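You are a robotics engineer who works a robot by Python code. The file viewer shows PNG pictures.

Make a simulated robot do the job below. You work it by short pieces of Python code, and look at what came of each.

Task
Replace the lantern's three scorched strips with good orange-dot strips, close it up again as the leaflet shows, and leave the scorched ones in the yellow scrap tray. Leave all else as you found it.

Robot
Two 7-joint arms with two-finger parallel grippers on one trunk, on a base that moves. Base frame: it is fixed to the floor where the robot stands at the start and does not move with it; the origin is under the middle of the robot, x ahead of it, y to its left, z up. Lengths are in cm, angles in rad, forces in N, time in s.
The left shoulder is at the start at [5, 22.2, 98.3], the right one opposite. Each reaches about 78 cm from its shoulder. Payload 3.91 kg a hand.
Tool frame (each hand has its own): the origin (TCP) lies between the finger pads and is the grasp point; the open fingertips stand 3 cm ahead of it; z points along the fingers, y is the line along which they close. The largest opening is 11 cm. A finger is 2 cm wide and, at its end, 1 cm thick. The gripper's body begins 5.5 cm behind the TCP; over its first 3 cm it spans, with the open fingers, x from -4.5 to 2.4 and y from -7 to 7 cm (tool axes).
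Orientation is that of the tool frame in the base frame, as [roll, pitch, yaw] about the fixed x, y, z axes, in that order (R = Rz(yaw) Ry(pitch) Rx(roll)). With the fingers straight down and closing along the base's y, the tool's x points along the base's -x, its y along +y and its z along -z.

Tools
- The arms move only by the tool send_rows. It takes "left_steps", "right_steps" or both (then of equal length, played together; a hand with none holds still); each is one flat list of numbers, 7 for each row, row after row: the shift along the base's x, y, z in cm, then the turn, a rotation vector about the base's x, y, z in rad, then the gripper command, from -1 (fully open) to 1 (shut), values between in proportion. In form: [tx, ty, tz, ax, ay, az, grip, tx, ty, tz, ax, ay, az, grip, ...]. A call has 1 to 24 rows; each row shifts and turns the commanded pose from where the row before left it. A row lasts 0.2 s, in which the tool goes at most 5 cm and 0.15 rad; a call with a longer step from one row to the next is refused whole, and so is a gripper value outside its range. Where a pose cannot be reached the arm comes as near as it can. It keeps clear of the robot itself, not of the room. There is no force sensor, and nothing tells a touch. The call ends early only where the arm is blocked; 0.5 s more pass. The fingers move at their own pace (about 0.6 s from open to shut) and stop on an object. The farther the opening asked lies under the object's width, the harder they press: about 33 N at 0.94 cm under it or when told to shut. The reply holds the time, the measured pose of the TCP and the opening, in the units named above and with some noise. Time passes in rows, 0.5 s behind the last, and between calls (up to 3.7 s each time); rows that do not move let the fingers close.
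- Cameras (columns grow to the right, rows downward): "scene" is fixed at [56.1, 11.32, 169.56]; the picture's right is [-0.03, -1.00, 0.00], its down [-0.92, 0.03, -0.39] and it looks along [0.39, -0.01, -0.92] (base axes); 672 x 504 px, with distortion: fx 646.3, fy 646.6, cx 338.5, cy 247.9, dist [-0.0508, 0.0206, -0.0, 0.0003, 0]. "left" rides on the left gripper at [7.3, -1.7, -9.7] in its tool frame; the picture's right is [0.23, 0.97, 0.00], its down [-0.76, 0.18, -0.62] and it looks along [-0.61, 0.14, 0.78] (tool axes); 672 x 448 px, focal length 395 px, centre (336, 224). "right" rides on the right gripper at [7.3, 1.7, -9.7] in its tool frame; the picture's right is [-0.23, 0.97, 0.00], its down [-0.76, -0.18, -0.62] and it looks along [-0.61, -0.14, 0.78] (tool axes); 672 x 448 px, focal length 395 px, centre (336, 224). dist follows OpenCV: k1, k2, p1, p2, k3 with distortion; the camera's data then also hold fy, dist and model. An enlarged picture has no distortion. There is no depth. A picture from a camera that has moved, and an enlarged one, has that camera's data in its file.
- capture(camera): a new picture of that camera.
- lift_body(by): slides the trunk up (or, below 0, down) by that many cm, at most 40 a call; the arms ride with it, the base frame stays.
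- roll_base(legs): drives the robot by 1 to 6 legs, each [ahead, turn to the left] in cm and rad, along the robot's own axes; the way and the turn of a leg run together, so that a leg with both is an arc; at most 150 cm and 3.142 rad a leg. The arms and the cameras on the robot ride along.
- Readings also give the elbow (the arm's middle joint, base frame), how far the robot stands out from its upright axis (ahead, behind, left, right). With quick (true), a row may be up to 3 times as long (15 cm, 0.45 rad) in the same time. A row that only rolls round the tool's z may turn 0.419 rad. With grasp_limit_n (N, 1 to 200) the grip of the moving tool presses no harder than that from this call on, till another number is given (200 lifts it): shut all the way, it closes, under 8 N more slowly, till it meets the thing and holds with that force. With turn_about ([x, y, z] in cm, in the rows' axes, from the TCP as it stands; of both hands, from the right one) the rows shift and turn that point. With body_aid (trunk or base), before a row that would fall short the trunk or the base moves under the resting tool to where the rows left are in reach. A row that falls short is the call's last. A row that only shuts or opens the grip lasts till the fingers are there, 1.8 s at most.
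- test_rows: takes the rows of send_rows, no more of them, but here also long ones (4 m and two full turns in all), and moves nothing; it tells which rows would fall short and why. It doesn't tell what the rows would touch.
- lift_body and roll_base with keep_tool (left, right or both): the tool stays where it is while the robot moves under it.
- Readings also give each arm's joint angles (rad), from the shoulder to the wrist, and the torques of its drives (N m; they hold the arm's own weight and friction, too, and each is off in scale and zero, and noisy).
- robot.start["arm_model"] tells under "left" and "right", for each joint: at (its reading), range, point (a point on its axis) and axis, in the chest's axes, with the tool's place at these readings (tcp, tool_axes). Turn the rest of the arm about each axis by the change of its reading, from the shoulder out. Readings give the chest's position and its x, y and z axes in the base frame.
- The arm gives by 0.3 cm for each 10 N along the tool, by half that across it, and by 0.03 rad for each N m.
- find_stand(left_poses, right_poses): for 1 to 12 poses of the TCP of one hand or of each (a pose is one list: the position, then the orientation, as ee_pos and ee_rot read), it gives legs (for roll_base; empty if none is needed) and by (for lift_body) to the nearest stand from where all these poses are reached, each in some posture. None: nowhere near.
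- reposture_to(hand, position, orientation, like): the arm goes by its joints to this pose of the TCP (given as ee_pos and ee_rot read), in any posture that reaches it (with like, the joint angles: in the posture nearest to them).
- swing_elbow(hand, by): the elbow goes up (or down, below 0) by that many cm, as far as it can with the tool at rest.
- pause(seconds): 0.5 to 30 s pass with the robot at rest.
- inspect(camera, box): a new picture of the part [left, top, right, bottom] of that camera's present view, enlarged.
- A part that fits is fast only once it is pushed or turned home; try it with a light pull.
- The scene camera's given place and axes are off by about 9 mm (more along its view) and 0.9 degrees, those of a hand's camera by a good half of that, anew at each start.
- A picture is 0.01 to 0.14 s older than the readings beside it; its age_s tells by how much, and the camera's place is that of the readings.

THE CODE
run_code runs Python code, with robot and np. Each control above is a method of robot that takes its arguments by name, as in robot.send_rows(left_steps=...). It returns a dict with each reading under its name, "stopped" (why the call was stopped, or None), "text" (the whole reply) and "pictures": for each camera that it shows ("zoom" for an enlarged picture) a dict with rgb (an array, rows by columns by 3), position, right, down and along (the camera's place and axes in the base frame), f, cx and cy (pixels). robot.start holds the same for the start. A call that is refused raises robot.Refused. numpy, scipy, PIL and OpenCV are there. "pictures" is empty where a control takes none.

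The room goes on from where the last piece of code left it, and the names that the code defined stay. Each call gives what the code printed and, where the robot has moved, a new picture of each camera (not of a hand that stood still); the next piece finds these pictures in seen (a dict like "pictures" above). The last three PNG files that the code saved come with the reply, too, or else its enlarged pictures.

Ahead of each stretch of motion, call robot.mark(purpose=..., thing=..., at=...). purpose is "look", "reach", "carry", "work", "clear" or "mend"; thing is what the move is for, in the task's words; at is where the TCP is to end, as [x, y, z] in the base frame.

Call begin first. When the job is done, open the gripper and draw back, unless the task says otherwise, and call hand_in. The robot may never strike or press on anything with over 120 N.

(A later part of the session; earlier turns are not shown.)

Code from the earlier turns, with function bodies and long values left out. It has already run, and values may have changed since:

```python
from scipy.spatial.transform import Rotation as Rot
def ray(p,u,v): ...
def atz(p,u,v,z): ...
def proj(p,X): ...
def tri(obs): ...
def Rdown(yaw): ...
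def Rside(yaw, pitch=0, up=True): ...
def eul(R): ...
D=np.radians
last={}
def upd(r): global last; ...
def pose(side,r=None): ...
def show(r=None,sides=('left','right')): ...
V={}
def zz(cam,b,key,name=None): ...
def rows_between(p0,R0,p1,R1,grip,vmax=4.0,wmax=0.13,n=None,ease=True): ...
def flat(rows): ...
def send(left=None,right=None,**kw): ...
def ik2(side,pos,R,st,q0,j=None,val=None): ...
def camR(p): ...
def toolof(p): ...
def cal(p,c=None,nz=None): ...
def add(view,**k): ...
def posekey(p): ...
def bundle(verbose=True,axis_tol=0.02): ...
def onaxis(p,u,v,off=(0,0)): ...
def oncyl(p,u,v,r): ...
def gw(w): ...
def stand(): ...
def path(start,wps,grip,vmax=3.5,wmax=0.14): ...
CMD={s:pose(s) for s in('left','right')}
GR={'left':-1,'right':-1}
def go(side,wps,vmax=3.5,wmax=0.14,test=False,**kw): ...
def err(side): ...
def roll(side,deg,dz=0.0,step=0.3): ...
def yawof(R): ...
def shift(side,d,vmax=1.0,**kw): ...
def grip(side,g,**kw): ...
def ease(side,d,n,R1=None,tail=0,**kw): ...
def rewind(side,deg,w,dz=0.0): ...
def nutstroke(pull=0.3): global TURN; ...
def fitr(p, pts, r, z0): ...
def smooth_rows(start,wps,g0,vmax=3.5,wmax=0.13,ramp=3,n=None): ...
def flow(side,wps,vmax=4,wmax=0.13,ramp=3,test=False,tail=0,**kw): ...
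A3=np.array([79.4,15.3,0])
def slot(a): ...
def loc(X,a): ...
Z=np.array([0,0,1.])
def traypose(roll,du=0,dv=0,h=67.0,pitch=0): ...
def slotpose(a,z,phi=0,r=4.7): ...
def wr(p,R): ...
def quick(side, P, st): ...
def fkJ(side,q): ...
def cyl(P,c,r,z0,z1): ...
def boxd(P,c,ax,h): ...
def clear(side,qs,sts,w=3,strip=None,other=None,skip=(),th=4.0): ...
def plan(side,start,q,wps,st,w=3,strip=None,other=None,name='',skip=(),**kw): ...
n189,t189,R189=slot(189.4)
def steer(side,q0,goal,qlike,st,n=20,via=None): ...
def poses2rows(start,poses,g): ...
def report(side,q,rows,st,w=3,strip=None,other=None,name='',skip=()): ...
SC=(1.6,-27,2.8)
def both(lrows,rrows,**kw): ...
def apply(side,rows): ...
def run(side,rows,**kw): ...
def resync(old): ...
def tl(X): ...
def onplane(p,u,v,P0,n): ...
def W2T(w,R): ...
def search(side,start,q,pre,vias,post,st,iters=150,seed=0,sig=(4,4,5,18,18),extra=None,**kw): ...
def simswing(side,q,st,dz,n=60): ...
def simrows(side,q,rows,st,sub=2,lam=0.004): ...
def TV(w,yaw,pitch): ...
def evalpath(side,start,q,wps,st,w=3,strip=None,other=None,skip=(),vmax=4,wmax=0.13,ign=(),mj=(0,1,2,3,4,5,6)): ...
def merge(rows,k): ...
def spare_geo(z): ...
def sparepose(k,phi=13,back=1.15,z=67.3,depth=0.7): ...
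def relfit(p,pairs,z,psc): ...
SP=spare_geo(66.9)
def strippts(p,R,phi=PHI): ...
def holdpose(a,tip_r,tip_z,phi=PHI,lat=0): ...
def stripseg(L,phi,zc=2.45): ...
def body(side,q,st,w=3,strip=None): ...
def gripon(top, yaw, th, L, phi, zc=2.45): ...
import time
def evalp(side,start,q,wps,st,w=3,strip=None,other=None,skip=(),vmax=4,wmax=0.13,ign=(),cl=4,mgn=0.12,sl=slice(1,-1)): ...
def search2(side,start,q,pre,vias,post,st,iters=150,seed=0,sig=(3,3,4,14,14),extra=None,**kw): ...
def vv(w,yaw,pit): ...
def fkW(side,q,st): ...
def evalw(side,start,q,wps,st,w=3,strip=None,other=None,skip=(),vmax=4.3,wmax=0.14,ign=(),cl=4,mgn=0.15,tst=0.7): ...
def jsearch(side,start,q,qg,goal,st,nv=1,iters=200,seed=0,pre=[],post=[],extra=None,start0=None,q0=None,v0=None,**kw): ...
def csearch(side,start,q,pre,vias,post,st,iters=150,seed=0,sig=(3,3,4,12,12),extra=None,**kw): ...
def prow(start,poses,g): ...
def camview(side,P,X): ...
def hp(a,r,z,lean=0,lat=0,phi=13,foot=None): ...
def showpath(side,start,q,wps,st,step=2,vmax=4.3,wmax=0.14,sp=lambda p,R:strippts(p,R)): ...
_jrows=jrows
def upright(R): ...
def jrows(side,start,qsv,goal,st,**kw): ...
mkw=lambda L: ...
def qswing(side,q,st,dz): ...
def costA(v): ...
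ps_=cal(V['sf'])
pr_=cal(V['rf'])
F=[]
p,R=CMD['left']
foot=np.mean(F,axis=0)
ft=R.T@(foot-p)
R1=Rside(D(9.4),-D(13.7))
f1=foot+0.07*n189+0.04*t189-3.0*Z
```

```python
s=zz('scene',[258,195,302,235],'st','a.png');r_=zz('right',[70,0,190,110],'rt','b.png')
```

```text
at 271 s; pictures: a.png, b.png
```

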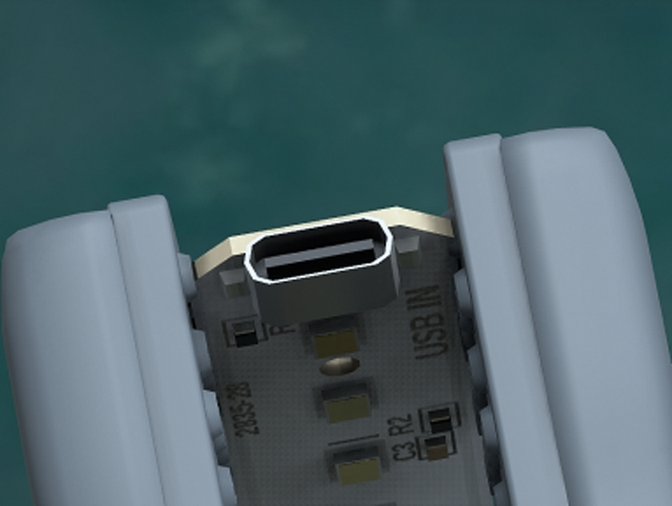

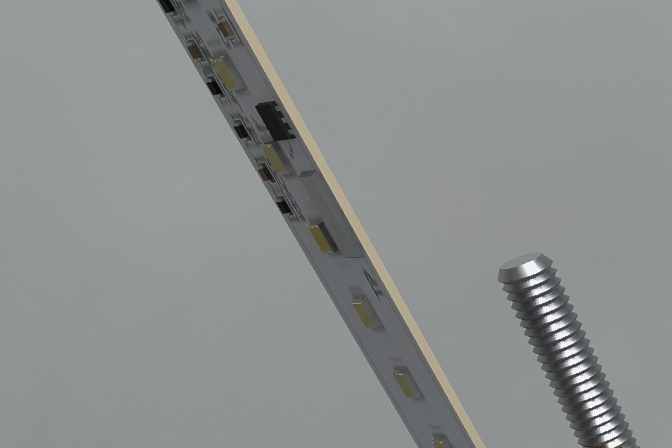

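```python
ztop=np.mean(F,axis=0)[2]-3.0+28.55;print(ztop)
T=atz(cal(V['st']),319,251,ztop);print(loc(T,189.4))
for uv in [(226,0),(470,448)]:
    o,d_=ray(cal(V['rt']),*uv)
    for lat in(0.75,):
        k=(lat-(o-A3)@t189)/(d_@t189);print(loc(o+k*d_,189.4))
```

```text
126.61821949241704
[  2.68  -0.08 126.62]
[  2.21   0.75 113.29]
[  2.17   0.75 107.94]
at 271 s; pictures: none, as the robot has not moved
```

```python
robot.mark(purpose='work',thing='good orange-dot strip (slide it down the front slot)',at=[74.8,14.3,104.7])
p,R=CMD['left'];print(p)
ease('left',-0.3*n189+0.06*t189+Z*(104.62-p[2]),13,R1=Rside(D(9.4),-D(13.15)))
r_=zz('right',[140,110,280,240],'rf','b.png');zz('left',[250,110,420,230],'l6','a.png');zz('scene',[260,255,330,325],'st','c.png')
```

```text
[ 74.51549624  14.26331326 124.44894396]
left at [ 74.81  14.59 104.82] err [-0.01  0.34  0.2 ] [-0.13 -0.27 -0.1 ] w 1.48 q [0.71, 0.12, -1.147, 1.812, -0.977, -1.307, -1.894] elb [45.67, 36.97, 91.38] tq [9.99, -2.76, 2.89, 5.06, -0.75, 0.2, -0.02]
at 274 s; pictures: scene, left, b.png, a.png, c.png
```

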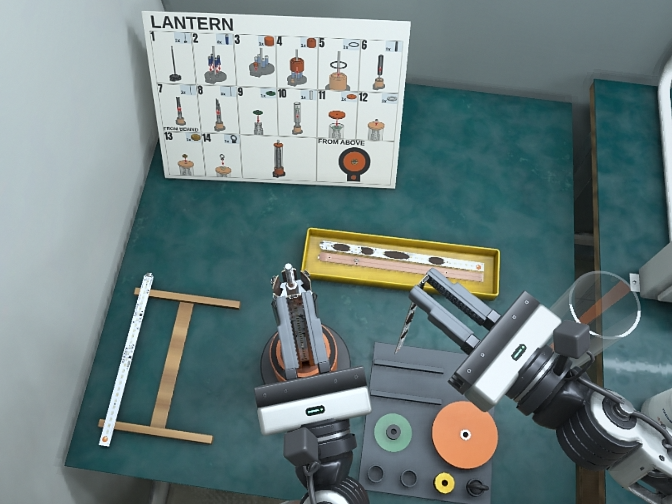

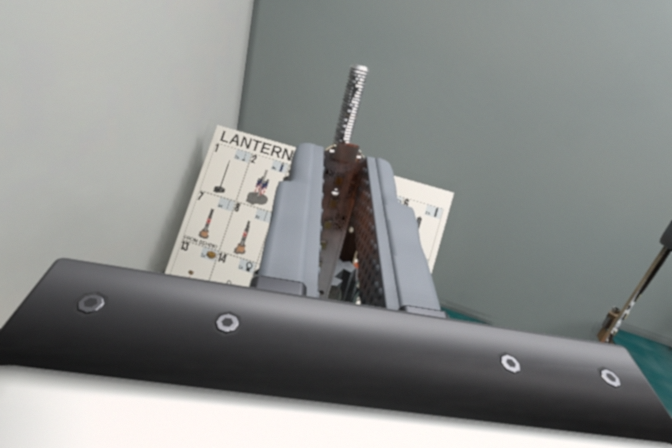

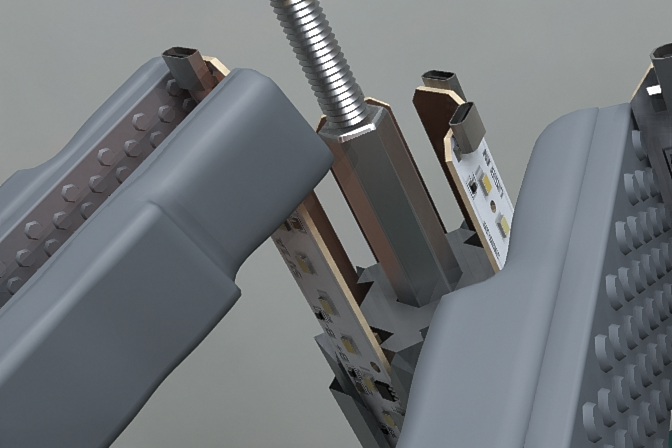

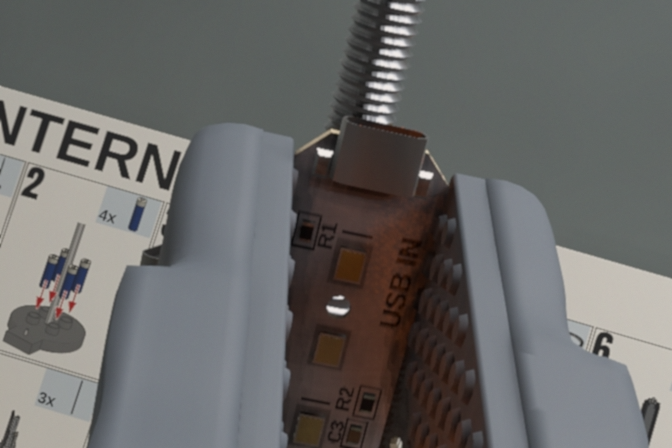

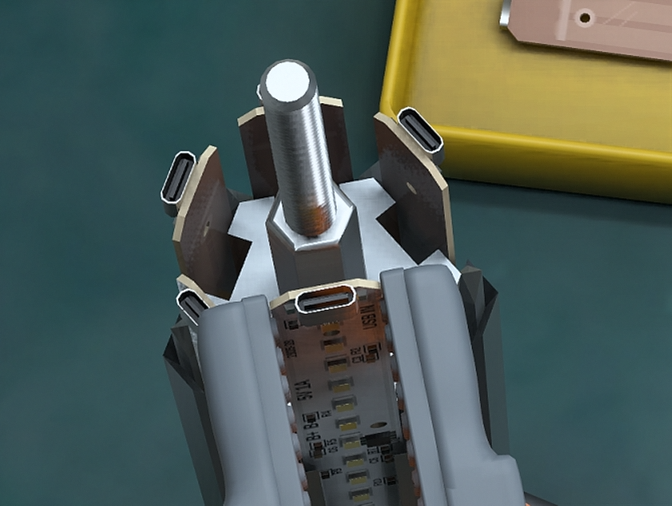

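```python
zz('right',[190,175,250,235],'rf2','a.png');zz('scene',[285,290,320,325],'st2','b.png')
X,er=tri([(cal(V['rf']),181,53),(cal(V['st']),326,299)]);print(loc(X,189.4),er)
```

```text
[  2.17  -0.02 106.88] [0.03, 0.03]
at 274 s; pictures: a.png, b.png
```

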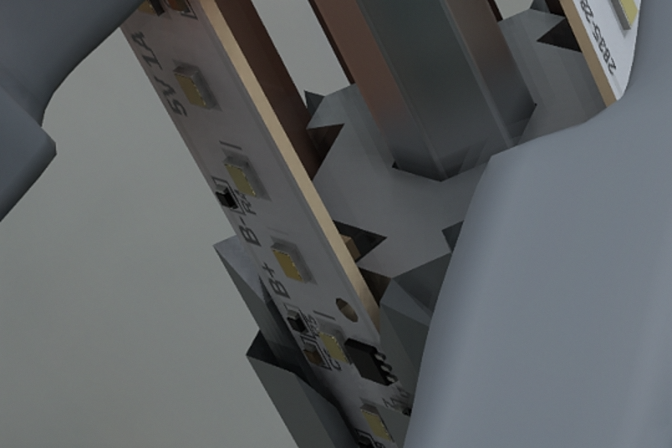

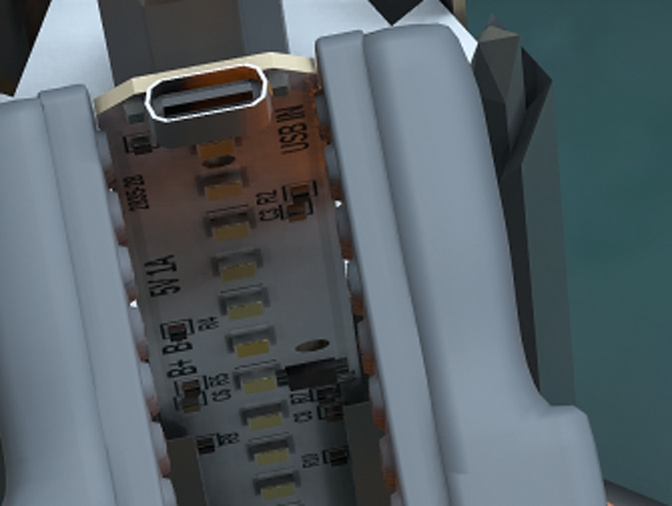

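```python
robot.mark(purpose='clear',thing='good strip in the front slot (let it slide home)',at=[74.8,14.3,104.7])
grip('left',gw(2.4))
r_=zz('right',[140,110,280,240],'rf','b.png');zz('scene',[260,255,330,325],'st','c.png')
```

```text
left at [ 74.92  14.65 104.78] err [0.1  0.4  0.16] [-0.13 -0.21 -0.1 ] w 2.4 q [0.712, 0.119, -1.145, 1.81, -0.976, -1.306, -1.894] elb [45.77, 36.41, 91.45] tq [11.72, -2.43, 3.89, 4.81, -1.02, 0.41, 0.08]
at 275 s; pictures: scene, right, left, b.png, c.png
```

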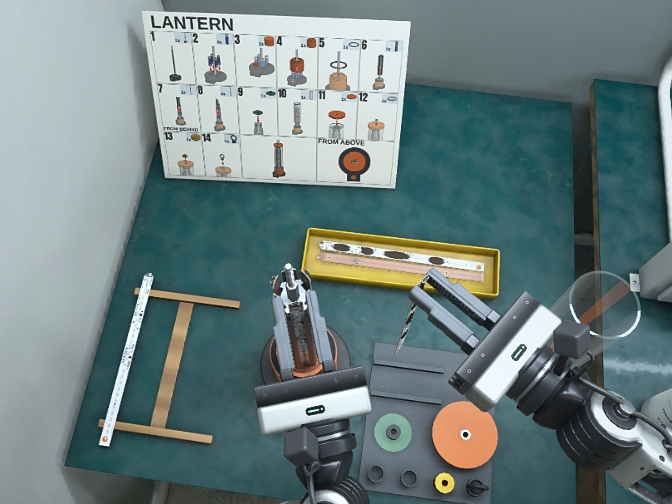

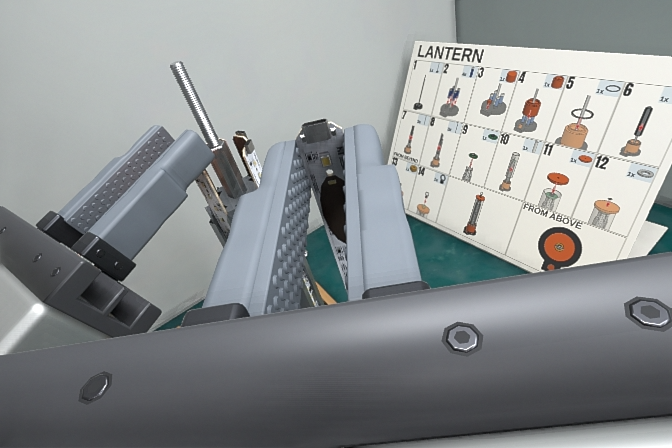

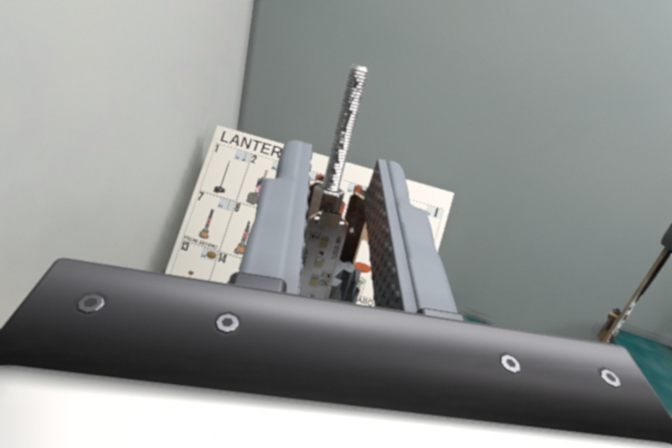

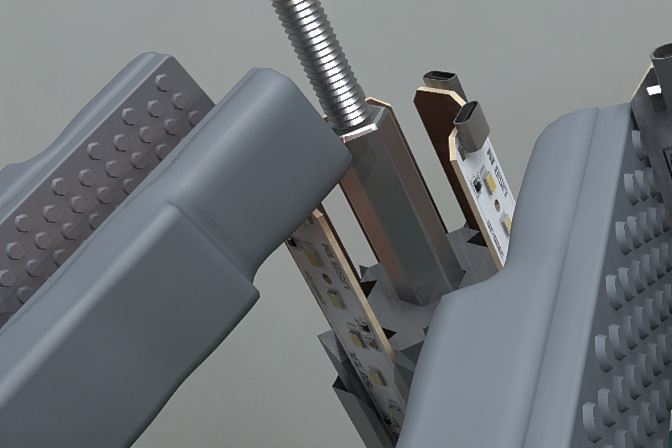

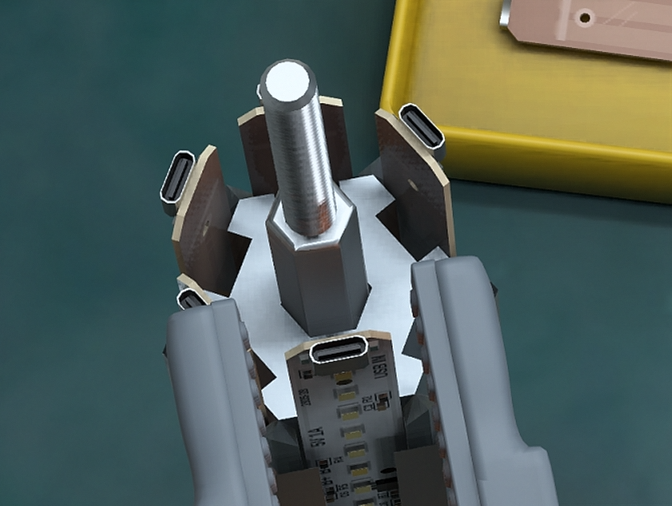

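```python
print(loc(atz(cal(V['st']),339,350,104.08),189.4))
l_=zz('left',[280,160,390,260],'l7','a.png')
print(proj(cal(l_),atz(cal(V['st']),339,350,104.08)), proj(cal(l_),A3+109.5*Z),proj(cal(l_),A3+104.4*Z))
print(loc(atz(cal(V['st']),288,82,109.5),189.4))
```

```text
[  2.04   0.03 104.08]
[332.0170465  230.69758498] [ 461.41253996 -432.98901243] [325.68623169 116.96361941]
[ -0.09  -0.   109.5 ]
at 275 s; pictures: a.png
```

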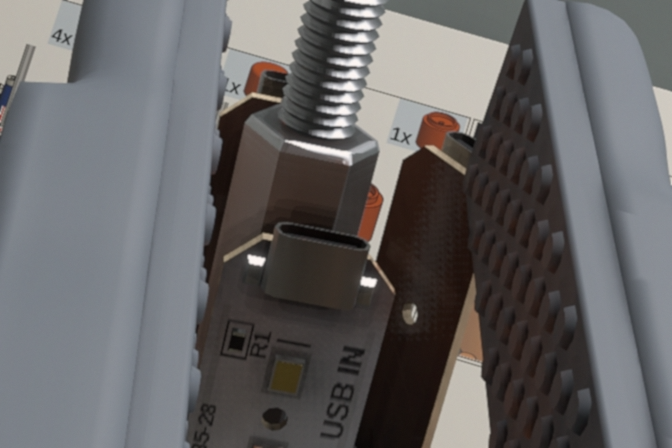

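```python
st=stand();qL=np.array(last['left_joint angles']);PL=CMD['left'];qR=np.array(last['right_joint angles']);othR=body('right',qR,st,1.5,SC)
s=zz('scene',[85,260,200,460],'s1all','a.png');ps_=cal(s)
e1,a1=SP[1];u1=np.array([np.cos(D(a1)),np.sin(D(a1)),0]);n1=np.array([-u1[1],u1[0],0])
LM=22.0
def pick1(rollw=10,depth=0.42,z=66.9,L=LM,phi=0):
    R=Rot.from_rotvec(u1*D(rollw)).as_matrix()@Rside(D(a1),D(90-phi))
    return np.r_[e1,z]-L*u1-(3-depth)*R[:,2],R
pk1=pick1();print(pk1[0],wr(*pk1),pk1[1][:,2])
for k in (0,22,26.3,28.55): print(k,proj(ps_,np.r_[e1,66.9]-k*u1).round(0))
pre1=(pk1[0]-5*pk1[1][:,2],pk1[1])
back=(PL[0]-4*PL[1][:,2]+[0,0,0.9],PL[1],gw(2.8))
wP=csearch('left',PL,qL,[back],[[[70,24,99,15,15],[73,38,84,0,60]],[[69,26,98,20,20],[72,40,84,5,65]]],[pre1],st,iters=200,seed=0,other=othR,cl=3,mgn=0.2,skip=())
_,q1,_=plan('left',PL,qL,wP+[pk1],st,other=othR,vmax=4.3,wmax=0.14)
```

```text
[74.25426872 44.96405159 69.440804  ] [73.6803434  41.7079844  88.19154362] [ 0.03014314  0.17101193 -0.98480775]
0 [355.  34.]
22 [267. 360.]
26.3 [248. 431.]
28.55 [237. 469.]
37.0 (18, 47, 3.6, 6, 6, 0.0, 0.18, array([ 0.89,  0.5 , -0.98,  1.07,  0.79, -1.49, -3.  ]), array([46., 48., 98.])) [[72.0, 19.0, 98.0, 13.0, 9.0], [73.0, 37.0, 81.0, 8.0, 58.0]]
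 left 19 rows; end q [ 0.96  0.47 -1.25  0.87  0.96 -1.26 -3.  ] elb [47. 47. 98.] miss 0.0 margin 0.0 j 7 row 16 dq 0.25
    {('core', 'fing'): (2.8, 0), ('wall', 'upper'): (3.4, 13), ('wall', 'body'): (2.3, 18), ('table', 'fing'): (2.6, 18)}
at 275 s; pictures: a.png
```

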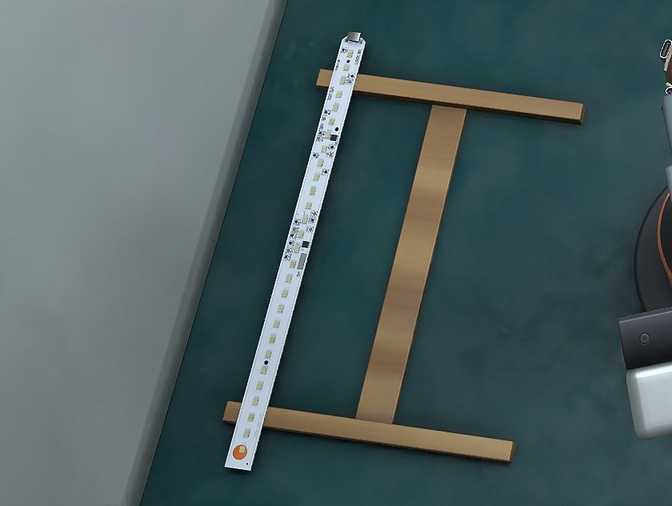

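```python
jrows_up=jrows;jrows=_jrows
FL=np.diag([-1.,-1,1])
def pick1(rollw=10,depth=0.42,z=66.9,L=LM):
    R=Rot.from_rotvec(u1*D(rollw)).as_matrix()@Rside(D(a1),D(90))@FL
    return np.r_[e1,z]-L*u1-(3-depth)*R[:,2],R
pk1=pick1();pre1=(pk1[0]-5*pk1[1][:,2],pk1[1])
qb=simrows('left',qL,smooth_rows(PL,[back],0),st)[-1][0]
qg,e,el=ik2('left',*pre1,st,np.array([0.6,0.3,-0.5,1.1,0.3,-1.5,0.0]));print(qg.round(2),el)
wP=jsearch('left',back[:2],qb,qg,pre1,st,nv=1,iters=200,seed=0,pre=[back],start0=PL,q0=qL,other=othR,cl=3.0,mgn=0.3)
_,q1,_=plan('left',PL,qL,wP+[pk1],st,other=othR,vmax=4.3,wmax=0.14)
showpath('left',PL,qL,wP,st,step=3,sp=lambda p,R:(p,p+3*R[:,2]))
```

```text
[ 0.71  0.31 -0.48  1.07  0.35 -1.62 -0.07] [44.7486378  43.14455794 92.93395198]
32.1 (25, 47, 3.4, 6, 6, 0.32, 0.1, array([ 0.66, -0.06,  0.21,  1.07, -0.33, -1.63, -0.47]), array([46., 34., 91.])) [[0.4, 0.15, -0.82, 1.9, -0.76, -1.54, -1.13]]
 left 26 rows; end q [ 0.68 -0.03  0.22  0.87 -0.32 -1.46 -0.43] elb [46. 35. 92.] miss 0.0 margin 0.32 j 2 row 20 dq 0.12
    {('core', 'fing'): (2.9, 0), ('wall', 'body'): (2.3, 25), ('table', 'fing'): (2.6, 25)}
0 [ 74.  14. 105.] yaw 9 pit -13 roll 0 foot [ 77.  15. 106.] d 1.4 [ 0.7   0.12 -1.15  1.83 -0.99 -1.32 -1.91] [45. 37. 91.]
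3 [ 72.  17. 102.] yaw 15 pit -7 roll 12 foot [ 75.  18. 103.] d 3.1 [ 0.58  0.12 -1.11  1.92 -1.   -1.42 -1.79] [43. 37. 89.]
6 [72. 22. 97.] yaw 23 pit 5 roll 31 foot [75. 23. 97.] d 6.1 [ 0.46  0.12 -0.96  1.92 -0.93 -1.47 -1.52] [40. 36. 87.]
9 [72. 26. 93.] yaw 30 pit 16 roll 47 foot [75. 28. 92.] d 10.3 [ 0.35  0.1  -0.79  1.9  -0.84 -1.48 -1.26] [37. 35. 86.]
12 [73. 30. 89.] yaw 34 pit 27 roll 55 foot [75. 32. 88.] d 13.4 [ 0.31  0.04 -0.59  1.85 -0.73 -1.47 -1.02] [36. 34. 86.]
15 [74. 35. 83.] yaw 42 pit 41 roll 48 foot [75. 36. 81.] d 16.5 [ 0.31 -0.03 -0.37  1.69 -0.6  -1.47 -0.84] [37. 32. 86.]
18 [74. 39. 78.] yaw 53 pit 57 roll 33 foot [75. 40. 75.] d 19.3 [ 0.4  -0.08 -0.14  1.47 -0.48 -1.52 -0.7 ] [40. 32. 87.]
21 [74. 43. 75.] yaw 68 pit 72 roll 18 foot [74. 44. 72.] d 21.7 [ 0.55 -0.08  0.08  1.22 -0.38 -1.59 -0.55] [43. 32. 89.]
24 [74. 45. 75.] yaw 80 pit 80 roll 10 foot [74. 45. 72.] d 23.1 [ 0.66 -0.06  0.21  1.07 -0.33 -1.63 -0.47] [46. 34. 91.]
24 [74. 45. 75.] yaw 80 pit 80 roll 10 foot [74. 45. 72.] d 23.1 [ 0.66 -0.06  0.21  1.07 -0.33 -1.63 -0.47] [46. 34. 91.]
at 275 s; pictures: none, as the robot has not moved
```

```python
rows=smooth_rows(PL,wP,GR['left'],4.5,0.147,ramp=2.5);print(len(rows))
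t=robot.test_rows(left_steps=flat(rows[:24]))['text'];print(t)
if len(rows)<=24 and 'every row' in t:
    robot.mark(purpose='reach',thing='last good orange-dot strip',at=[round(float(x),1) for x in pk1[0]])
    run('left',rows)
    zz('left',[200,30,500,260],'l8','a.png');zz('scene',[260,255,330,325],'st','c.png')
```

```text
24
every row is in reach
left at [74.35 44.31 74.59] err [0.25 0.2  0.23] [-0.01 -0.06 -0.06] w 2.79 q [0.665, -0.058, 0.202, 1.065, -0.328, -1.634, -0.466] elb [45.95, 33.27, 91.22] tq [14.49, 0.5, -0.7, 6.04, -0.25, 0.01, 0.02]
at 280 s; pictures: scene, right, left, a.png, c.png
```

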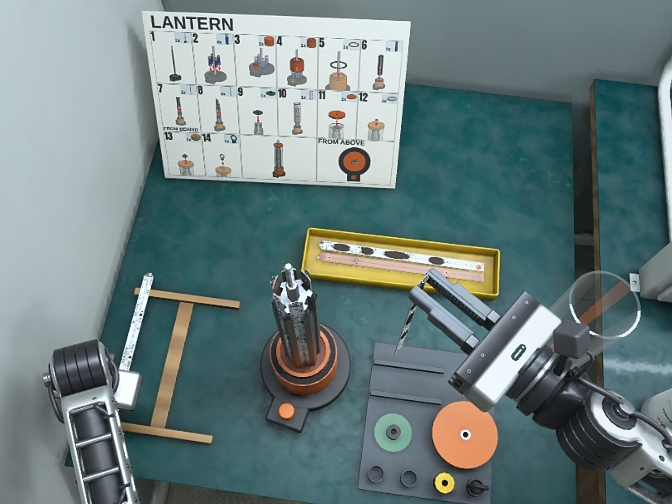

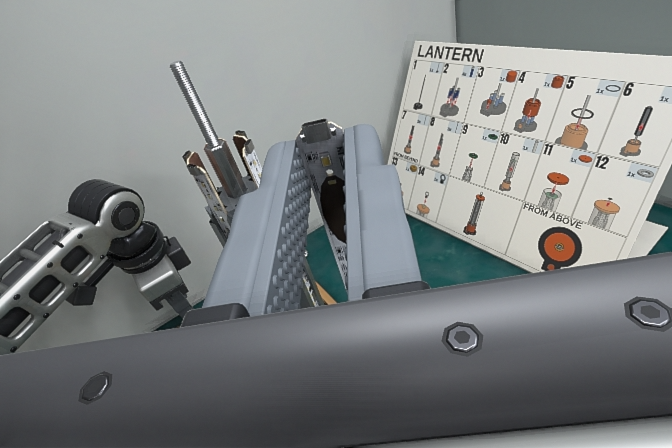

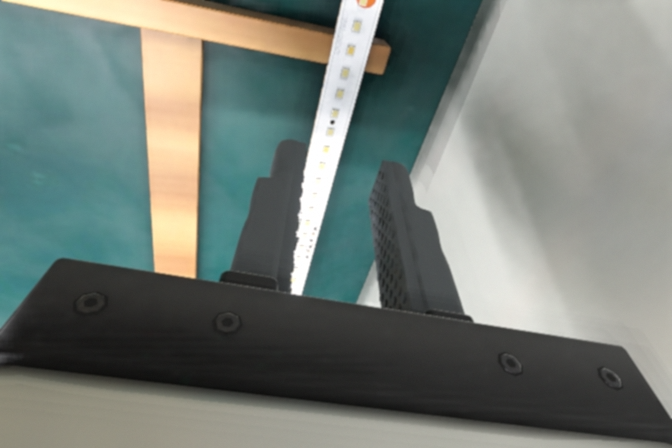

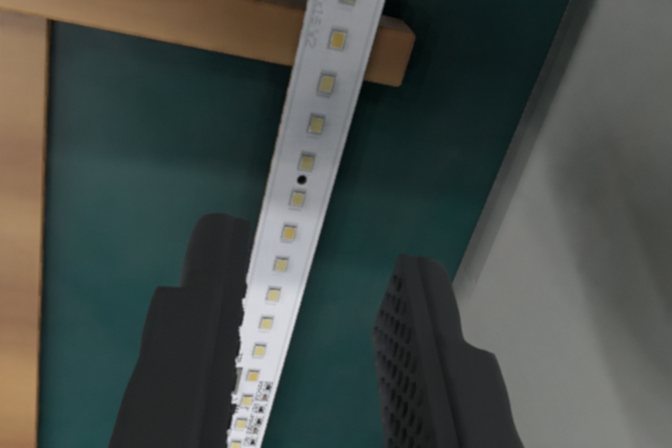

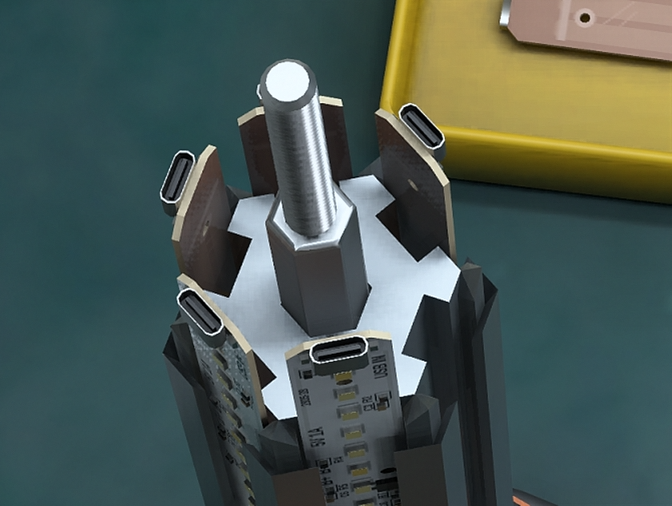

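```python
pairs=[((338,40),(165,191)),((316,124),(180,139)),((302,180),(191,101)),((289,232),(201,62)),((273,294),(214,13))]
d,e=relfit(cal(V['l8']),pairs,66.95,cal(V['s3']));print(d,e)
H=atz(cal(V['s3']),191,101,66.95);print(H,(H[:2]-e1)@u1[:2],(H[:2]-e1)@n1[:2])
tp,tR=toolof(V['l8']);print(tp.round(2),(tp-CMD['left'][0]).round(2))
mv=pk1[0]+n1*((H[:2]-e1)@n1[:2])+d-tp;print(mv.round(2),(CMD['left'][0]+mv).round(2), (tR.T@mv).round(2))
# strip direction as the hand camera sees it
A_=atz(cal(V['l8']),338,40,66.95+d[2]);B_=atz(cal(V['l8']),247,400,66.95+d[2]);print(np.degrees(np.arctan2(*(B_-A_)[[1,0]])))
```

```text
[ 0.31053653 -0.09725614  0.16416075] 1.1115866540668549
[74.22710285 45.41254807 66.95      ] -22.104606793659695 -0.011040336957314486
[74.41 44.33 74.58] [0.31 0.22 0.22]
[ 0.15  0.52 -4.98] [74.25 44.63 69.39] [-0.05 -0.34  5.  ]
-10.186480703332839
at 280 s; pictures: none, as the robot has not moved
```

```python
ease('left',mv,6)
zz('left',[240,100,440,240],'l9','a.png');zz('right',[130,270,230,340],'r9','b.png')
```

```text
left at [74.41 44.9  69.68] err [0.16 0.27 0.29] [ 0.11 -0.08 -0.18] w 2.79 q [0.668, -0.033, 0.209, 0.883, -0.314, -1.461, -0.431] elb [45.86, 34.59, 91.43] tq [14.24, 1.31, -0.58, 5.79, -0.25, 0.07, -0.03]
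at 282 s; pictures: scene, right, left, a.png, b.png
```

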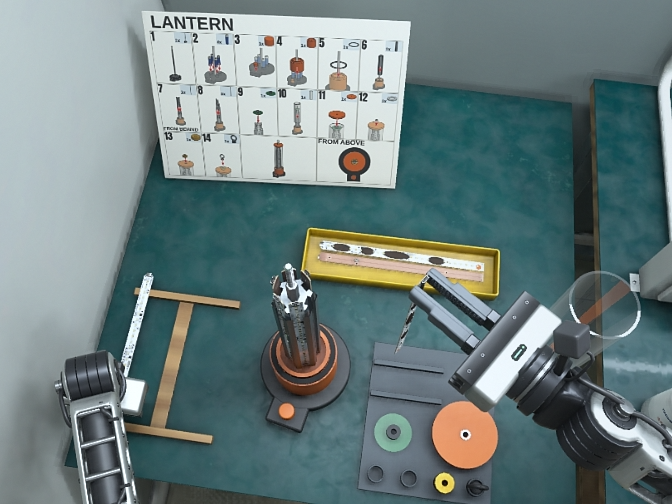

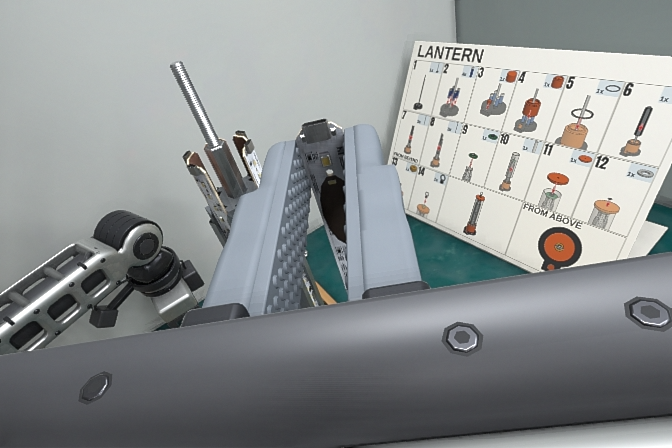

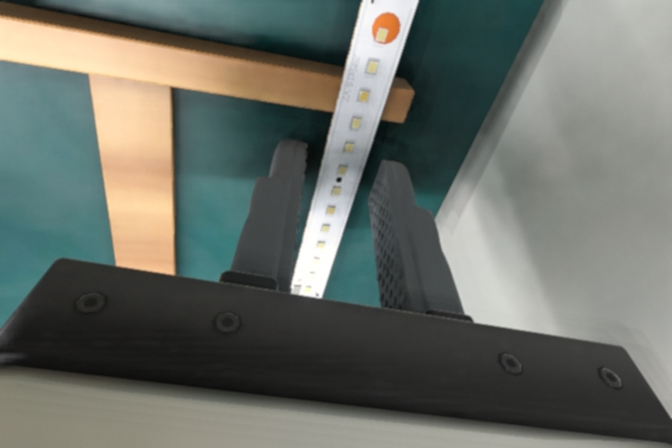

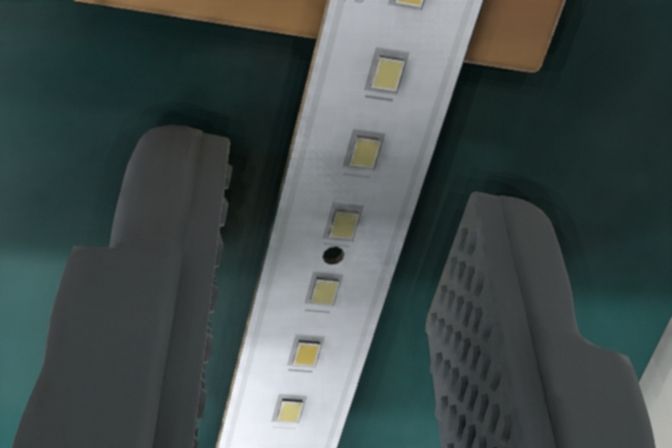

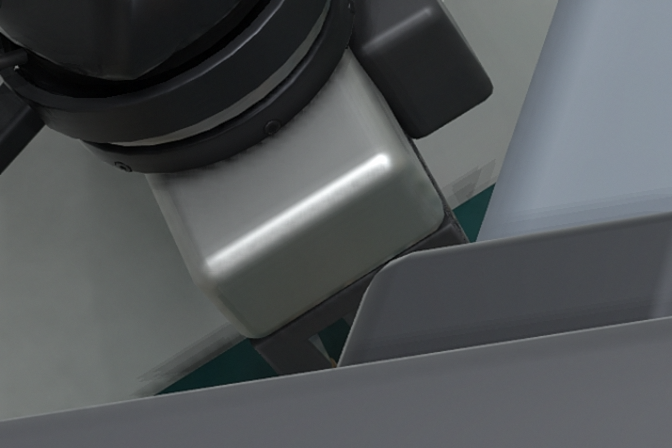

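```python
pairs=[((386,73),(172,165)),((364,151),(180,139)),((333,255),(191,101)),((307,353),(201,62)),((290,410),(207,37))]
d,e=relfit(cal(V['l9']),pairs,66.95,cal(V['s3']));print(d,e)
tp,tR=toolof(V['l9']);print('hole in tool',(tR.T@(H+d-tp)).round(2))
X,er=tri([(cal(V['l8']),302,180),(cal(V['l9']),333,255)]);print((tR.T@(X-tp)).round(2),er)
# fingertip corners as seen
for uv,y in [((230,138),-1.4),((471,193),1.4)]:
    print((tR.T@(onplane(cal(V['l9']),*uv,tp+tR@[1,0,0],tR[:,0])-tp)).round(2))
```

```text
[0.31342969 0.10027111 0.18256235] 2.698492897788128
hole in tool [-0.05 -0.01  2.64]
[-0.01 -0.1   2.53] [0.1, 0.1]
[ 1.   -1.47  2.99]
[1.   1.43 2.93]
at 282 s; pictures: none, as the robot has not moved
```

```python
R=CMD['left'][1]
run('left',[[*(0.12*R[:,2]),0,0,0,gw(2.0)],[0,0,0,0,0,0,1]],grasp_limit_n=25)
zz('left',[240,100,440,240],'l10','a.png')
robot.mark(purpose='carry',thing='last good orange-dot strip',at=[74.2,43.4,73.3])
ease('left',-1.2*n1+4*Z,4)
zz('left',[240,100,440,240],'l11','b.png');s=zz('scene',[100,240,180,320],'s1u','c.png')
```

```text
left at [74.32 44.95 69.66] err [0.06 0.3  0.39] [ 0.13 -0.26  0.11] w 1.48 q [0.67, -0.031, 0.211, 0.876, -0.314, -1.456, -0.424] elb [45.86, 34.59, 91.43] tq [13.98, 0.78, -0.65, 6.04, -0.26, -0.06, -0.01]
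left at [74.12 43.79 73.62] err [0.07 0.32 0.35] [ 0.13 -0.26  0.11] w 1.48 q [0.648, -0.065, 0.192, 1.058, -0.328, -1.611, -0.445] elb [45.35, 33.07, 90.77] tq [13.97, 0.59, -1.17, 5.81, -0.27, 0.09, 0.02]
at 284 s; pictures: scene, right, left, a.png, b.png, c.png
```

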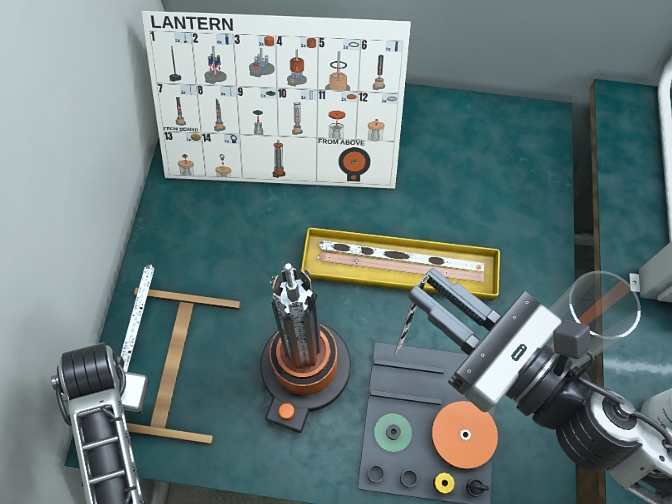

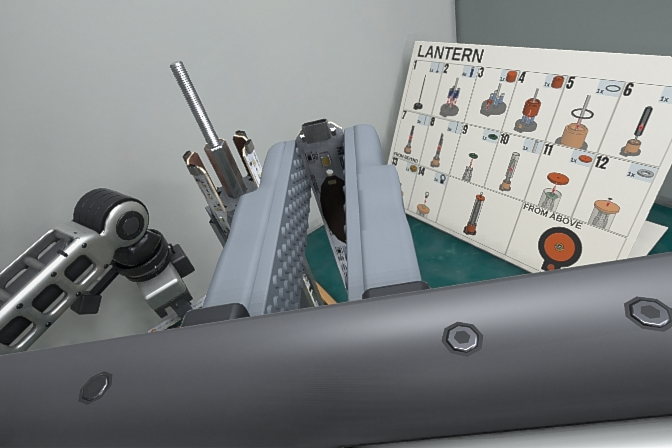

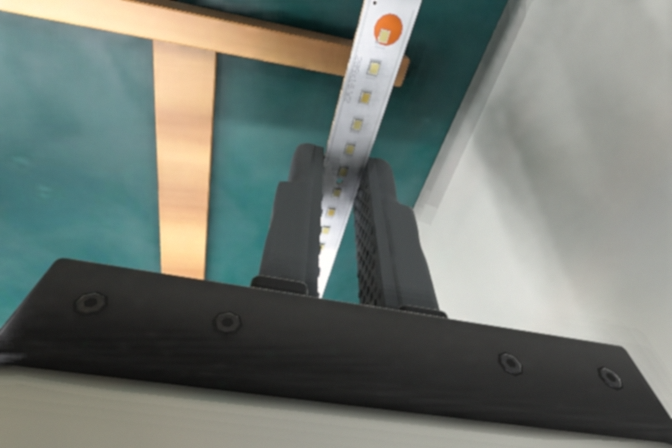

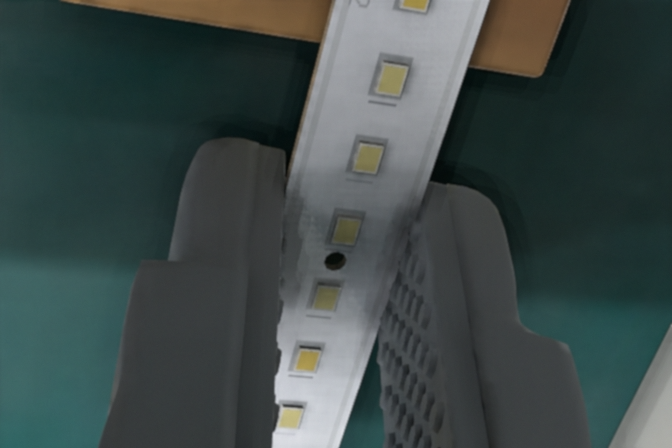

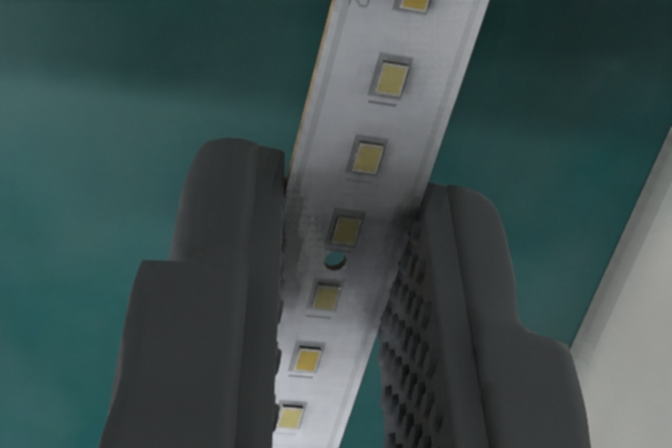

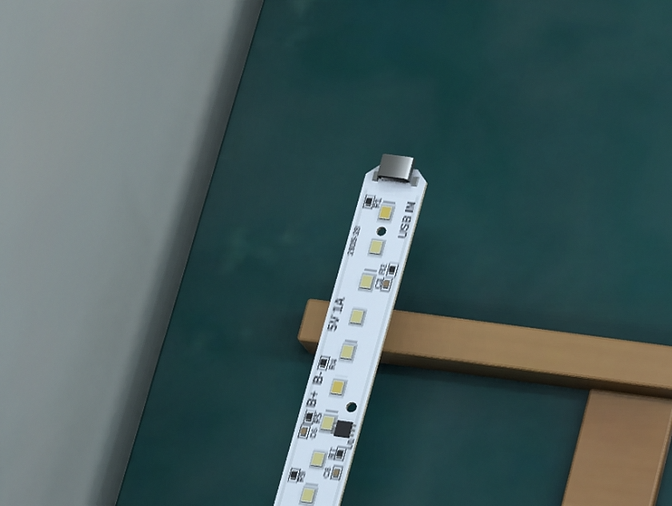

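```python
st=stand();qR=np.array(last['right_joint angles']);PR=CMD['right'];print(st)
def fwd(st,k,dz=0): return (st[0]+k*np.cos(st[2]),st[1]+k*np.sin(st[2]),st[2],st[3]+dz)
for dz in (0,-3,-6,-9,-12):
    for rl in (10,15,20,25):
        s2=fwd(st,12.6,dz);tp_=traypose(rl,-0.25,-1.0,67.3)
        q_,e,el=ik2('right',*tp_,s2,np.array([1.3,0.2,-1.5,0.6,-1.9,0.9,-0.6]),2,-1.5)
        print(dz,rl,quick('right',tp_,s2)[:5],round(e,3),q_.round(2),el.round(0),{k:v[0] for k,v in clear('right',[q_],s2,1.5,th=5,skip=('table',)).items()})
zz('scene',[295,215,510,310],'tray','a.png');
```

```text
(23.82, 9.85, 0.126, 113.52)
0 10   60  0.06 [ 1.12 -0.17 -1.5   0.14 -1.91  0.95 -0.87] [ 69.   0. 101.] {('core', 'fore'): 2.7}
0 15   59  0.007 [ 1.11 -0.19 -1.5   0.14 -1.99  0.94 -0.81] [ 69.   1. 101.] {('core', 'fore'): 1.8, ('core', 'body'): 4.7}
0 20 57.7  0.0 [ 1.08 -0.02 -1.5   0.5  -2.22  0.98 -0.54] [ 70.  -4. 100.] {('core', 'fore'): 2.7, ('core', 'wrist'): 4.3, ('core', 'body'): 3.7}
0 25 56.8  0.0 [ 1.04  0.03 -1.5   0.65 -2.38  0.98 -0.39] [70. -6. 99.] {('core', 'fore'): 1.9, ('core', 'wrist'): 2.6, ('core', 'body'): 2.7}
-3 10   59  0.01 [ 1.18 -0.18 -1.5   0.14 -1.89  1.06 -0.88] [ 70.   1. 100.] {('core', 'fore'): 2.7}
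-3 15 57.6  0.0 [ 1.15 -0.01 -1.5   0.52 -2.08  1.08 -0.62] [71. -4. 98.] {('core', 'fore'): 3.8, ('core', 'body'): 4.8}
-3 20 56.5  0.0 [ 1.12  0.06 -1.5   0.69 -2.23  1.07 -0.47] [71. -6. 98.] {('core', 'fore'): 3.3, ('core', 'wrist'): 4.3, ('core', 'body'): 3.7}
-3 25 55.4  0.0 [ 1.09  0.1  -1.5   0.8  -2.37  1.07 -0.35] [70. -8. 97.] {('core', 'fore'): 2.3, ('core', 'wrist'): 2.6, ('core', 'body'): 2.7}
-6 10 57.9  0.0 [ 1.22 -0.02 -1.5   0.46 -1.94  1.17 -0.71] [71. -4. 97.] {('core', 'fore'): 4.7}
-6 15 56.5  0.0 [ 1.19  0.07 -1.5   0.68 -2.08  1.16 -0.55] [72. -7. 97.] {('core', 'fore'): 4.5, ('core', 'body'): 4.8}
-6 20 55.3  0.0 [ 1.17  0.12 -1.5   0.82 -2.21  1.15 -0.43] [71. -8. 96.] {('core', 'fore'): 3.6, ('core', 'wrist'): 4.3, ('core', 'body'): 3.7, ('tube', 'upper'): 4.3}
-6 25 54.2  0.0 [ 1.14  0.15 -1.5   0.92 -2.35  1.15 -0.32] [71. -9. 95.] {('core', 'fore'): 2.6, ('core', 'wrist'): 2.6, ('core', 'body'): 2.7, ('tube', 'upper'): 3.5}
-9 10 57.0  0.0 [ 1.26  0.05 -1.5   0.62 -1.94  1.24 -0.65] [72. -6. 96.] {}
-9 15 55.6  0.0 [ 1.24  0.12 -1.5   0.79 -2.06  1.23 -0.51] [72. -8. 95.] {('core', 'fore'): 4.9, ('core', 'body'): 4.8, ('tube', 'upper'): 4.1}
-9 20 54.3  0.0 [ 1.22  0.16 -1.5   0.91 -2.19  1.21 -0.4 ] [72. -9. 94.] {('core', 'fore'): 3.9, ('core', 'wrist'): 4.3, ('core', 'body'): 3.7, ('tube', 'upper'): 3.0}
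-9 25 53.2  0.0 [ 1.19  0.19 -1.5   1.01 -2.31  1.21 -0.31] [ 72. -10.  94.] {('core', 'fore'): 2.7, ('core', 'wrist'): 2.6, ('core', 'body'): 2.7, ('tube', 'upper'): 2.3}
-12 10 56.3  0.0 [ 1.31  0.09 -1.5   0.71 -1.92  1.31 -0.61] [73. -7. 94.] {('tube', 'upper'): 4.6}
-12 15 54.8  0.0 [ 1.29  0.15 -1.5   0.86 -2.03  1.28 -0.49] [73. -9. 93.] {('core', 'body'): 4.8, ('tube', 'upper'): 3.0}
-12 20 53.5  0.0 [ 1.27  0.19 -1.5   0.98 -2.15  1.27 -0.39] [ 73. -10.  93.] {('core', 'fore'): 4.1, ('core', 'wrist'): 4.3, ('core', 'body'): 3.7, ('tube', 'upper'): 2.0}
-12 25 52.3  0.0 [ 1.24  0.22 -1.5   1.08 -2.27  1.27 -0.3 ] [ 72. -11.  92.] {('core', 'fore'): 2.8, ('core', 'wrist'): 2.6, ('core', 'body'): 2.7, ('tube', 'upper'): 1.3}
at 284 s; pictures: a.png
```

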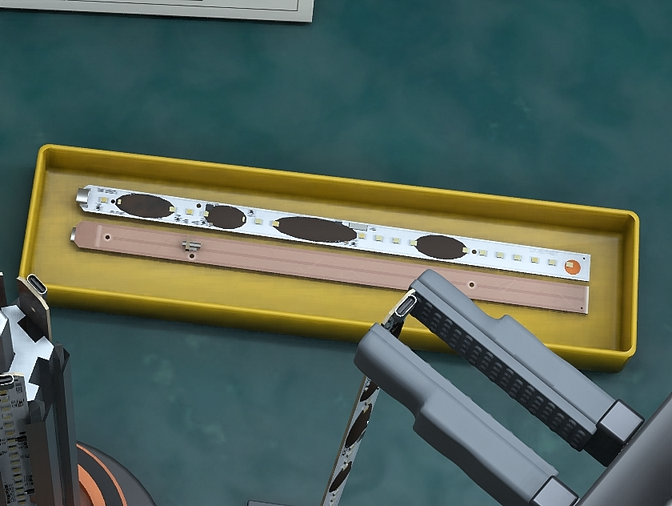

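```python
t0=time.time();ct={}
for dz,rl in [(0,20),(-5,14)]:
    s2=fwd(st,12.5,dz);o2=(PR[0]+np.array([s2[0]-st[0],s2[1]-st[1],dz]),PR[1])
    tp_=traypose(rl,-0.25,-1.0,67.3);hv=traypose(rl,-0.25-1.0,-1.0,71.0)
    w_=csearch('right',o2,qR,[],[[[88,5,104,70,5],[94,8,88,72,55]],[[90,4,103,68,8],[95,6,90,70,50]],[[86,6,105,75,0],[93,7,90,68,52]]],[hv,tp_],s2,iters=260,seed=1,strip=SC,w=1.5,cl=4,mgn=0.3,extra=lambda i:2*abs(i[7][2]+1.5))
    ct[dz]=w_;plan('right',o2,qR,w_,s2,strip=SC,w=1.5,vmax=4.3,wmax=0.14)
    showpath('right',o2,qR,w_,s2,step=3,sp=lambda p,R:(p+R@[1.6,0,2.85],p+R@[-27,0,2.85]));print(time.time()-t0)
```

```text
39.5 (20, 48, 2.5, 4.0, 6, 0.32, 0.28, array([ 1.23, -0.08, -2.13,  0.48, -1.61,  0.84, -0.48]), array([ 71.,  -3., 103.])) [[87.0, -5.0, 106.0, 70.0, -7.0], [91.0, 5.0, 91.0, 75.0, 56.0]]
 right 20 rows; end q [ 1.23 -0.08 -2.13  0.48 -1.61  0.84 -0.48] elb [ 71.  -3. 103.] miss 0.0 margin 0.32 j 2 row 19 dq 0.28
    {('tube', 'wrist'): (3.5, 4), ('core', 'fore'): (2.2, 19), ('core', 'wrist'): (3.4, 17), ('core', 'body'): (3.6, 19), ('table', 'strip'): (1.0, 19), ('table', 'fing'): (3.1, 19)}
0 [ 88.   1. 107.] yaw 46 pit -0 roll 0 foot [90.  3. 80.] d 11.8 [ 0.78  1.17 -0.89  2.13  0.21 -0.19 -2.07] [ 57. -35. 105.]
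3 [ 87.  -4. 107.] yaw 65 pit -6 roll -0 foot [89.  1. 80.] d 12.8 [ 0.85  1.32 -1.03  1.89  0.19  0.53 -1.96] [ 55. -37. 108.]
6 [ 87.  -3. 105.] yaw 72 pit 11 roll 1 foot [87. -5. 77.] d 15.5 [ 1.18  1.29 -1.28  1.82 -0.37  0.61 -1.42] [ 57. -37. 110.]
9 [89.  1. 99.] yaw 73 pit 34 roll 0 foot [ 86. -11.  75.] d 12.4 [ 1.49  1.07 -1.6   1.74 -0.97  0.67 -0.84] [ 63. -33. 112.]
12 [91.  6. 91.] yaw 73 pit 57 roll 1 foot [ 86. -15.  74.] d 11.7 [ 1.6   0.72 -1.83  1.51 -1.26  0.82 -0.54] [ 70. -25. 114.]
15 [95. 10. 81.] yaw 31 pit 72 roll 13 foot [ 90. -16.  73.] d 11.7 [ 1.55  0.31 -2.06  1.2  -1.58  0.82 -0.27] [ 74. -14. 112.]
18 [97. 11. 71.] yaw -11 pit 70 roll 20 foot [ 93. -16.  68.] d 12.2 [ 1.25 -0.06 -2.14  0.54 -1.62  0.84 -0.44] [ 71.  -3. 103.]
19 [98. 11. 70.] yaw -11 pit 70 roll 20 foot [ 94. -16.  68.] d 12.3 [ 1.23 -0.08 -2.13  0.48 -1.61  0.84 -0.48] [ 71.  -3. 103.]
9.546068906784058
29.9 (20, 57, 3.9, 4.0, 6, 0.3, 0.28, array([ 1.35, -0.02, -2.07,  0.57, -1.49,  0.98, -0.57]), array([ 72.,  -4., 101.])) [[80.0, -3.0, 106.0, 73.0, -1.0], [93.0, -3.0, 91.0, 94.0, 51.0]]
 right 20 rows; end q [ 1.35 -0.02 -2.07  0.57 -1.49  0.98 -0.57] elb [ 72.  -4. 101.] miss 0.0 margin 0.3 j 4 row 2 dq 0.28
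    {('tube', 'fore'): (2.8, 0), ('tube', 'wrist'): (3.3, 0), ('core', 'fore'): (3.9, 19), ('table', 'fing'): (3.4, 19), ('table', 'strip'): (1.0, 19)}
0 [ 88.   1. 103.] yaw 46 pit 0 roll 0 foot [90.  3. 76.] d 10.8 [ 0.79  1.17 -0.89  2.15  0.22 -0.21 -2.07] [ 57. -35. 100.]
3 [ 81.  -2. 106.] yaw 66 pit -1 roll 0 foot [82.  0. 79.] d 10.3 [ 1.28  1.51 -1.37  2.18  0.14  0.37 -1.79] [ 51. -39. 108.]
6 [ 82.  -3. 104.] yaw 79 pit 14 roll 2 foot [82. -7. 77.] d 13.1 [ 1.45  1.38 -1.42  1.95 -0.43  0.74 -1.26] [ 55. -38. 108.]
9 [89. -3. 97.] yaw 87 pit 36 roll 2 foot [ 90. -17.  74.] d 15.1 [ 1.54  1.05 -1.54  1.52 -0.76  1.07 -1.19] [ 64. -32. 108.]
12 [94. -2. 89.] yaw 89 pit 58 roll 2 foot [ 95. -23.  73.] d 17.3 [ 1.58  0.78 -1.71  1.26 -1.03  1.15 -1.12] [ 69. -26. 109.]
15 [96.  8. 80.] yaw 47 pit 76 roll 9 foot [ 94. -18.  72.] d 12.7 [ 1.58  0.36 -1.96  1.14 -1.41  0.98 -0.59] [ 73. -15. 108.]
18 [98. 11. 71.] yaw -11 pit 76 roll 14 foot [ 93. -16.  68.] d 12.2 [ 1.37 -0.01 -2.07  0.62 -1.5   0.98 -0.55] [ 72.  -4. 102.]
19 [98. 11. 71.] yaw -11 pit 76 roll 14 foot [ 94. -16.  68.] d 12.3 [ 1.35 -0.02 -2.07  0.57 -1.49  0.98 -0.57] [ 72.  -4. 101.]
18.62580943107605
at 284 s; pictures: none, as the robot has not moved
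```

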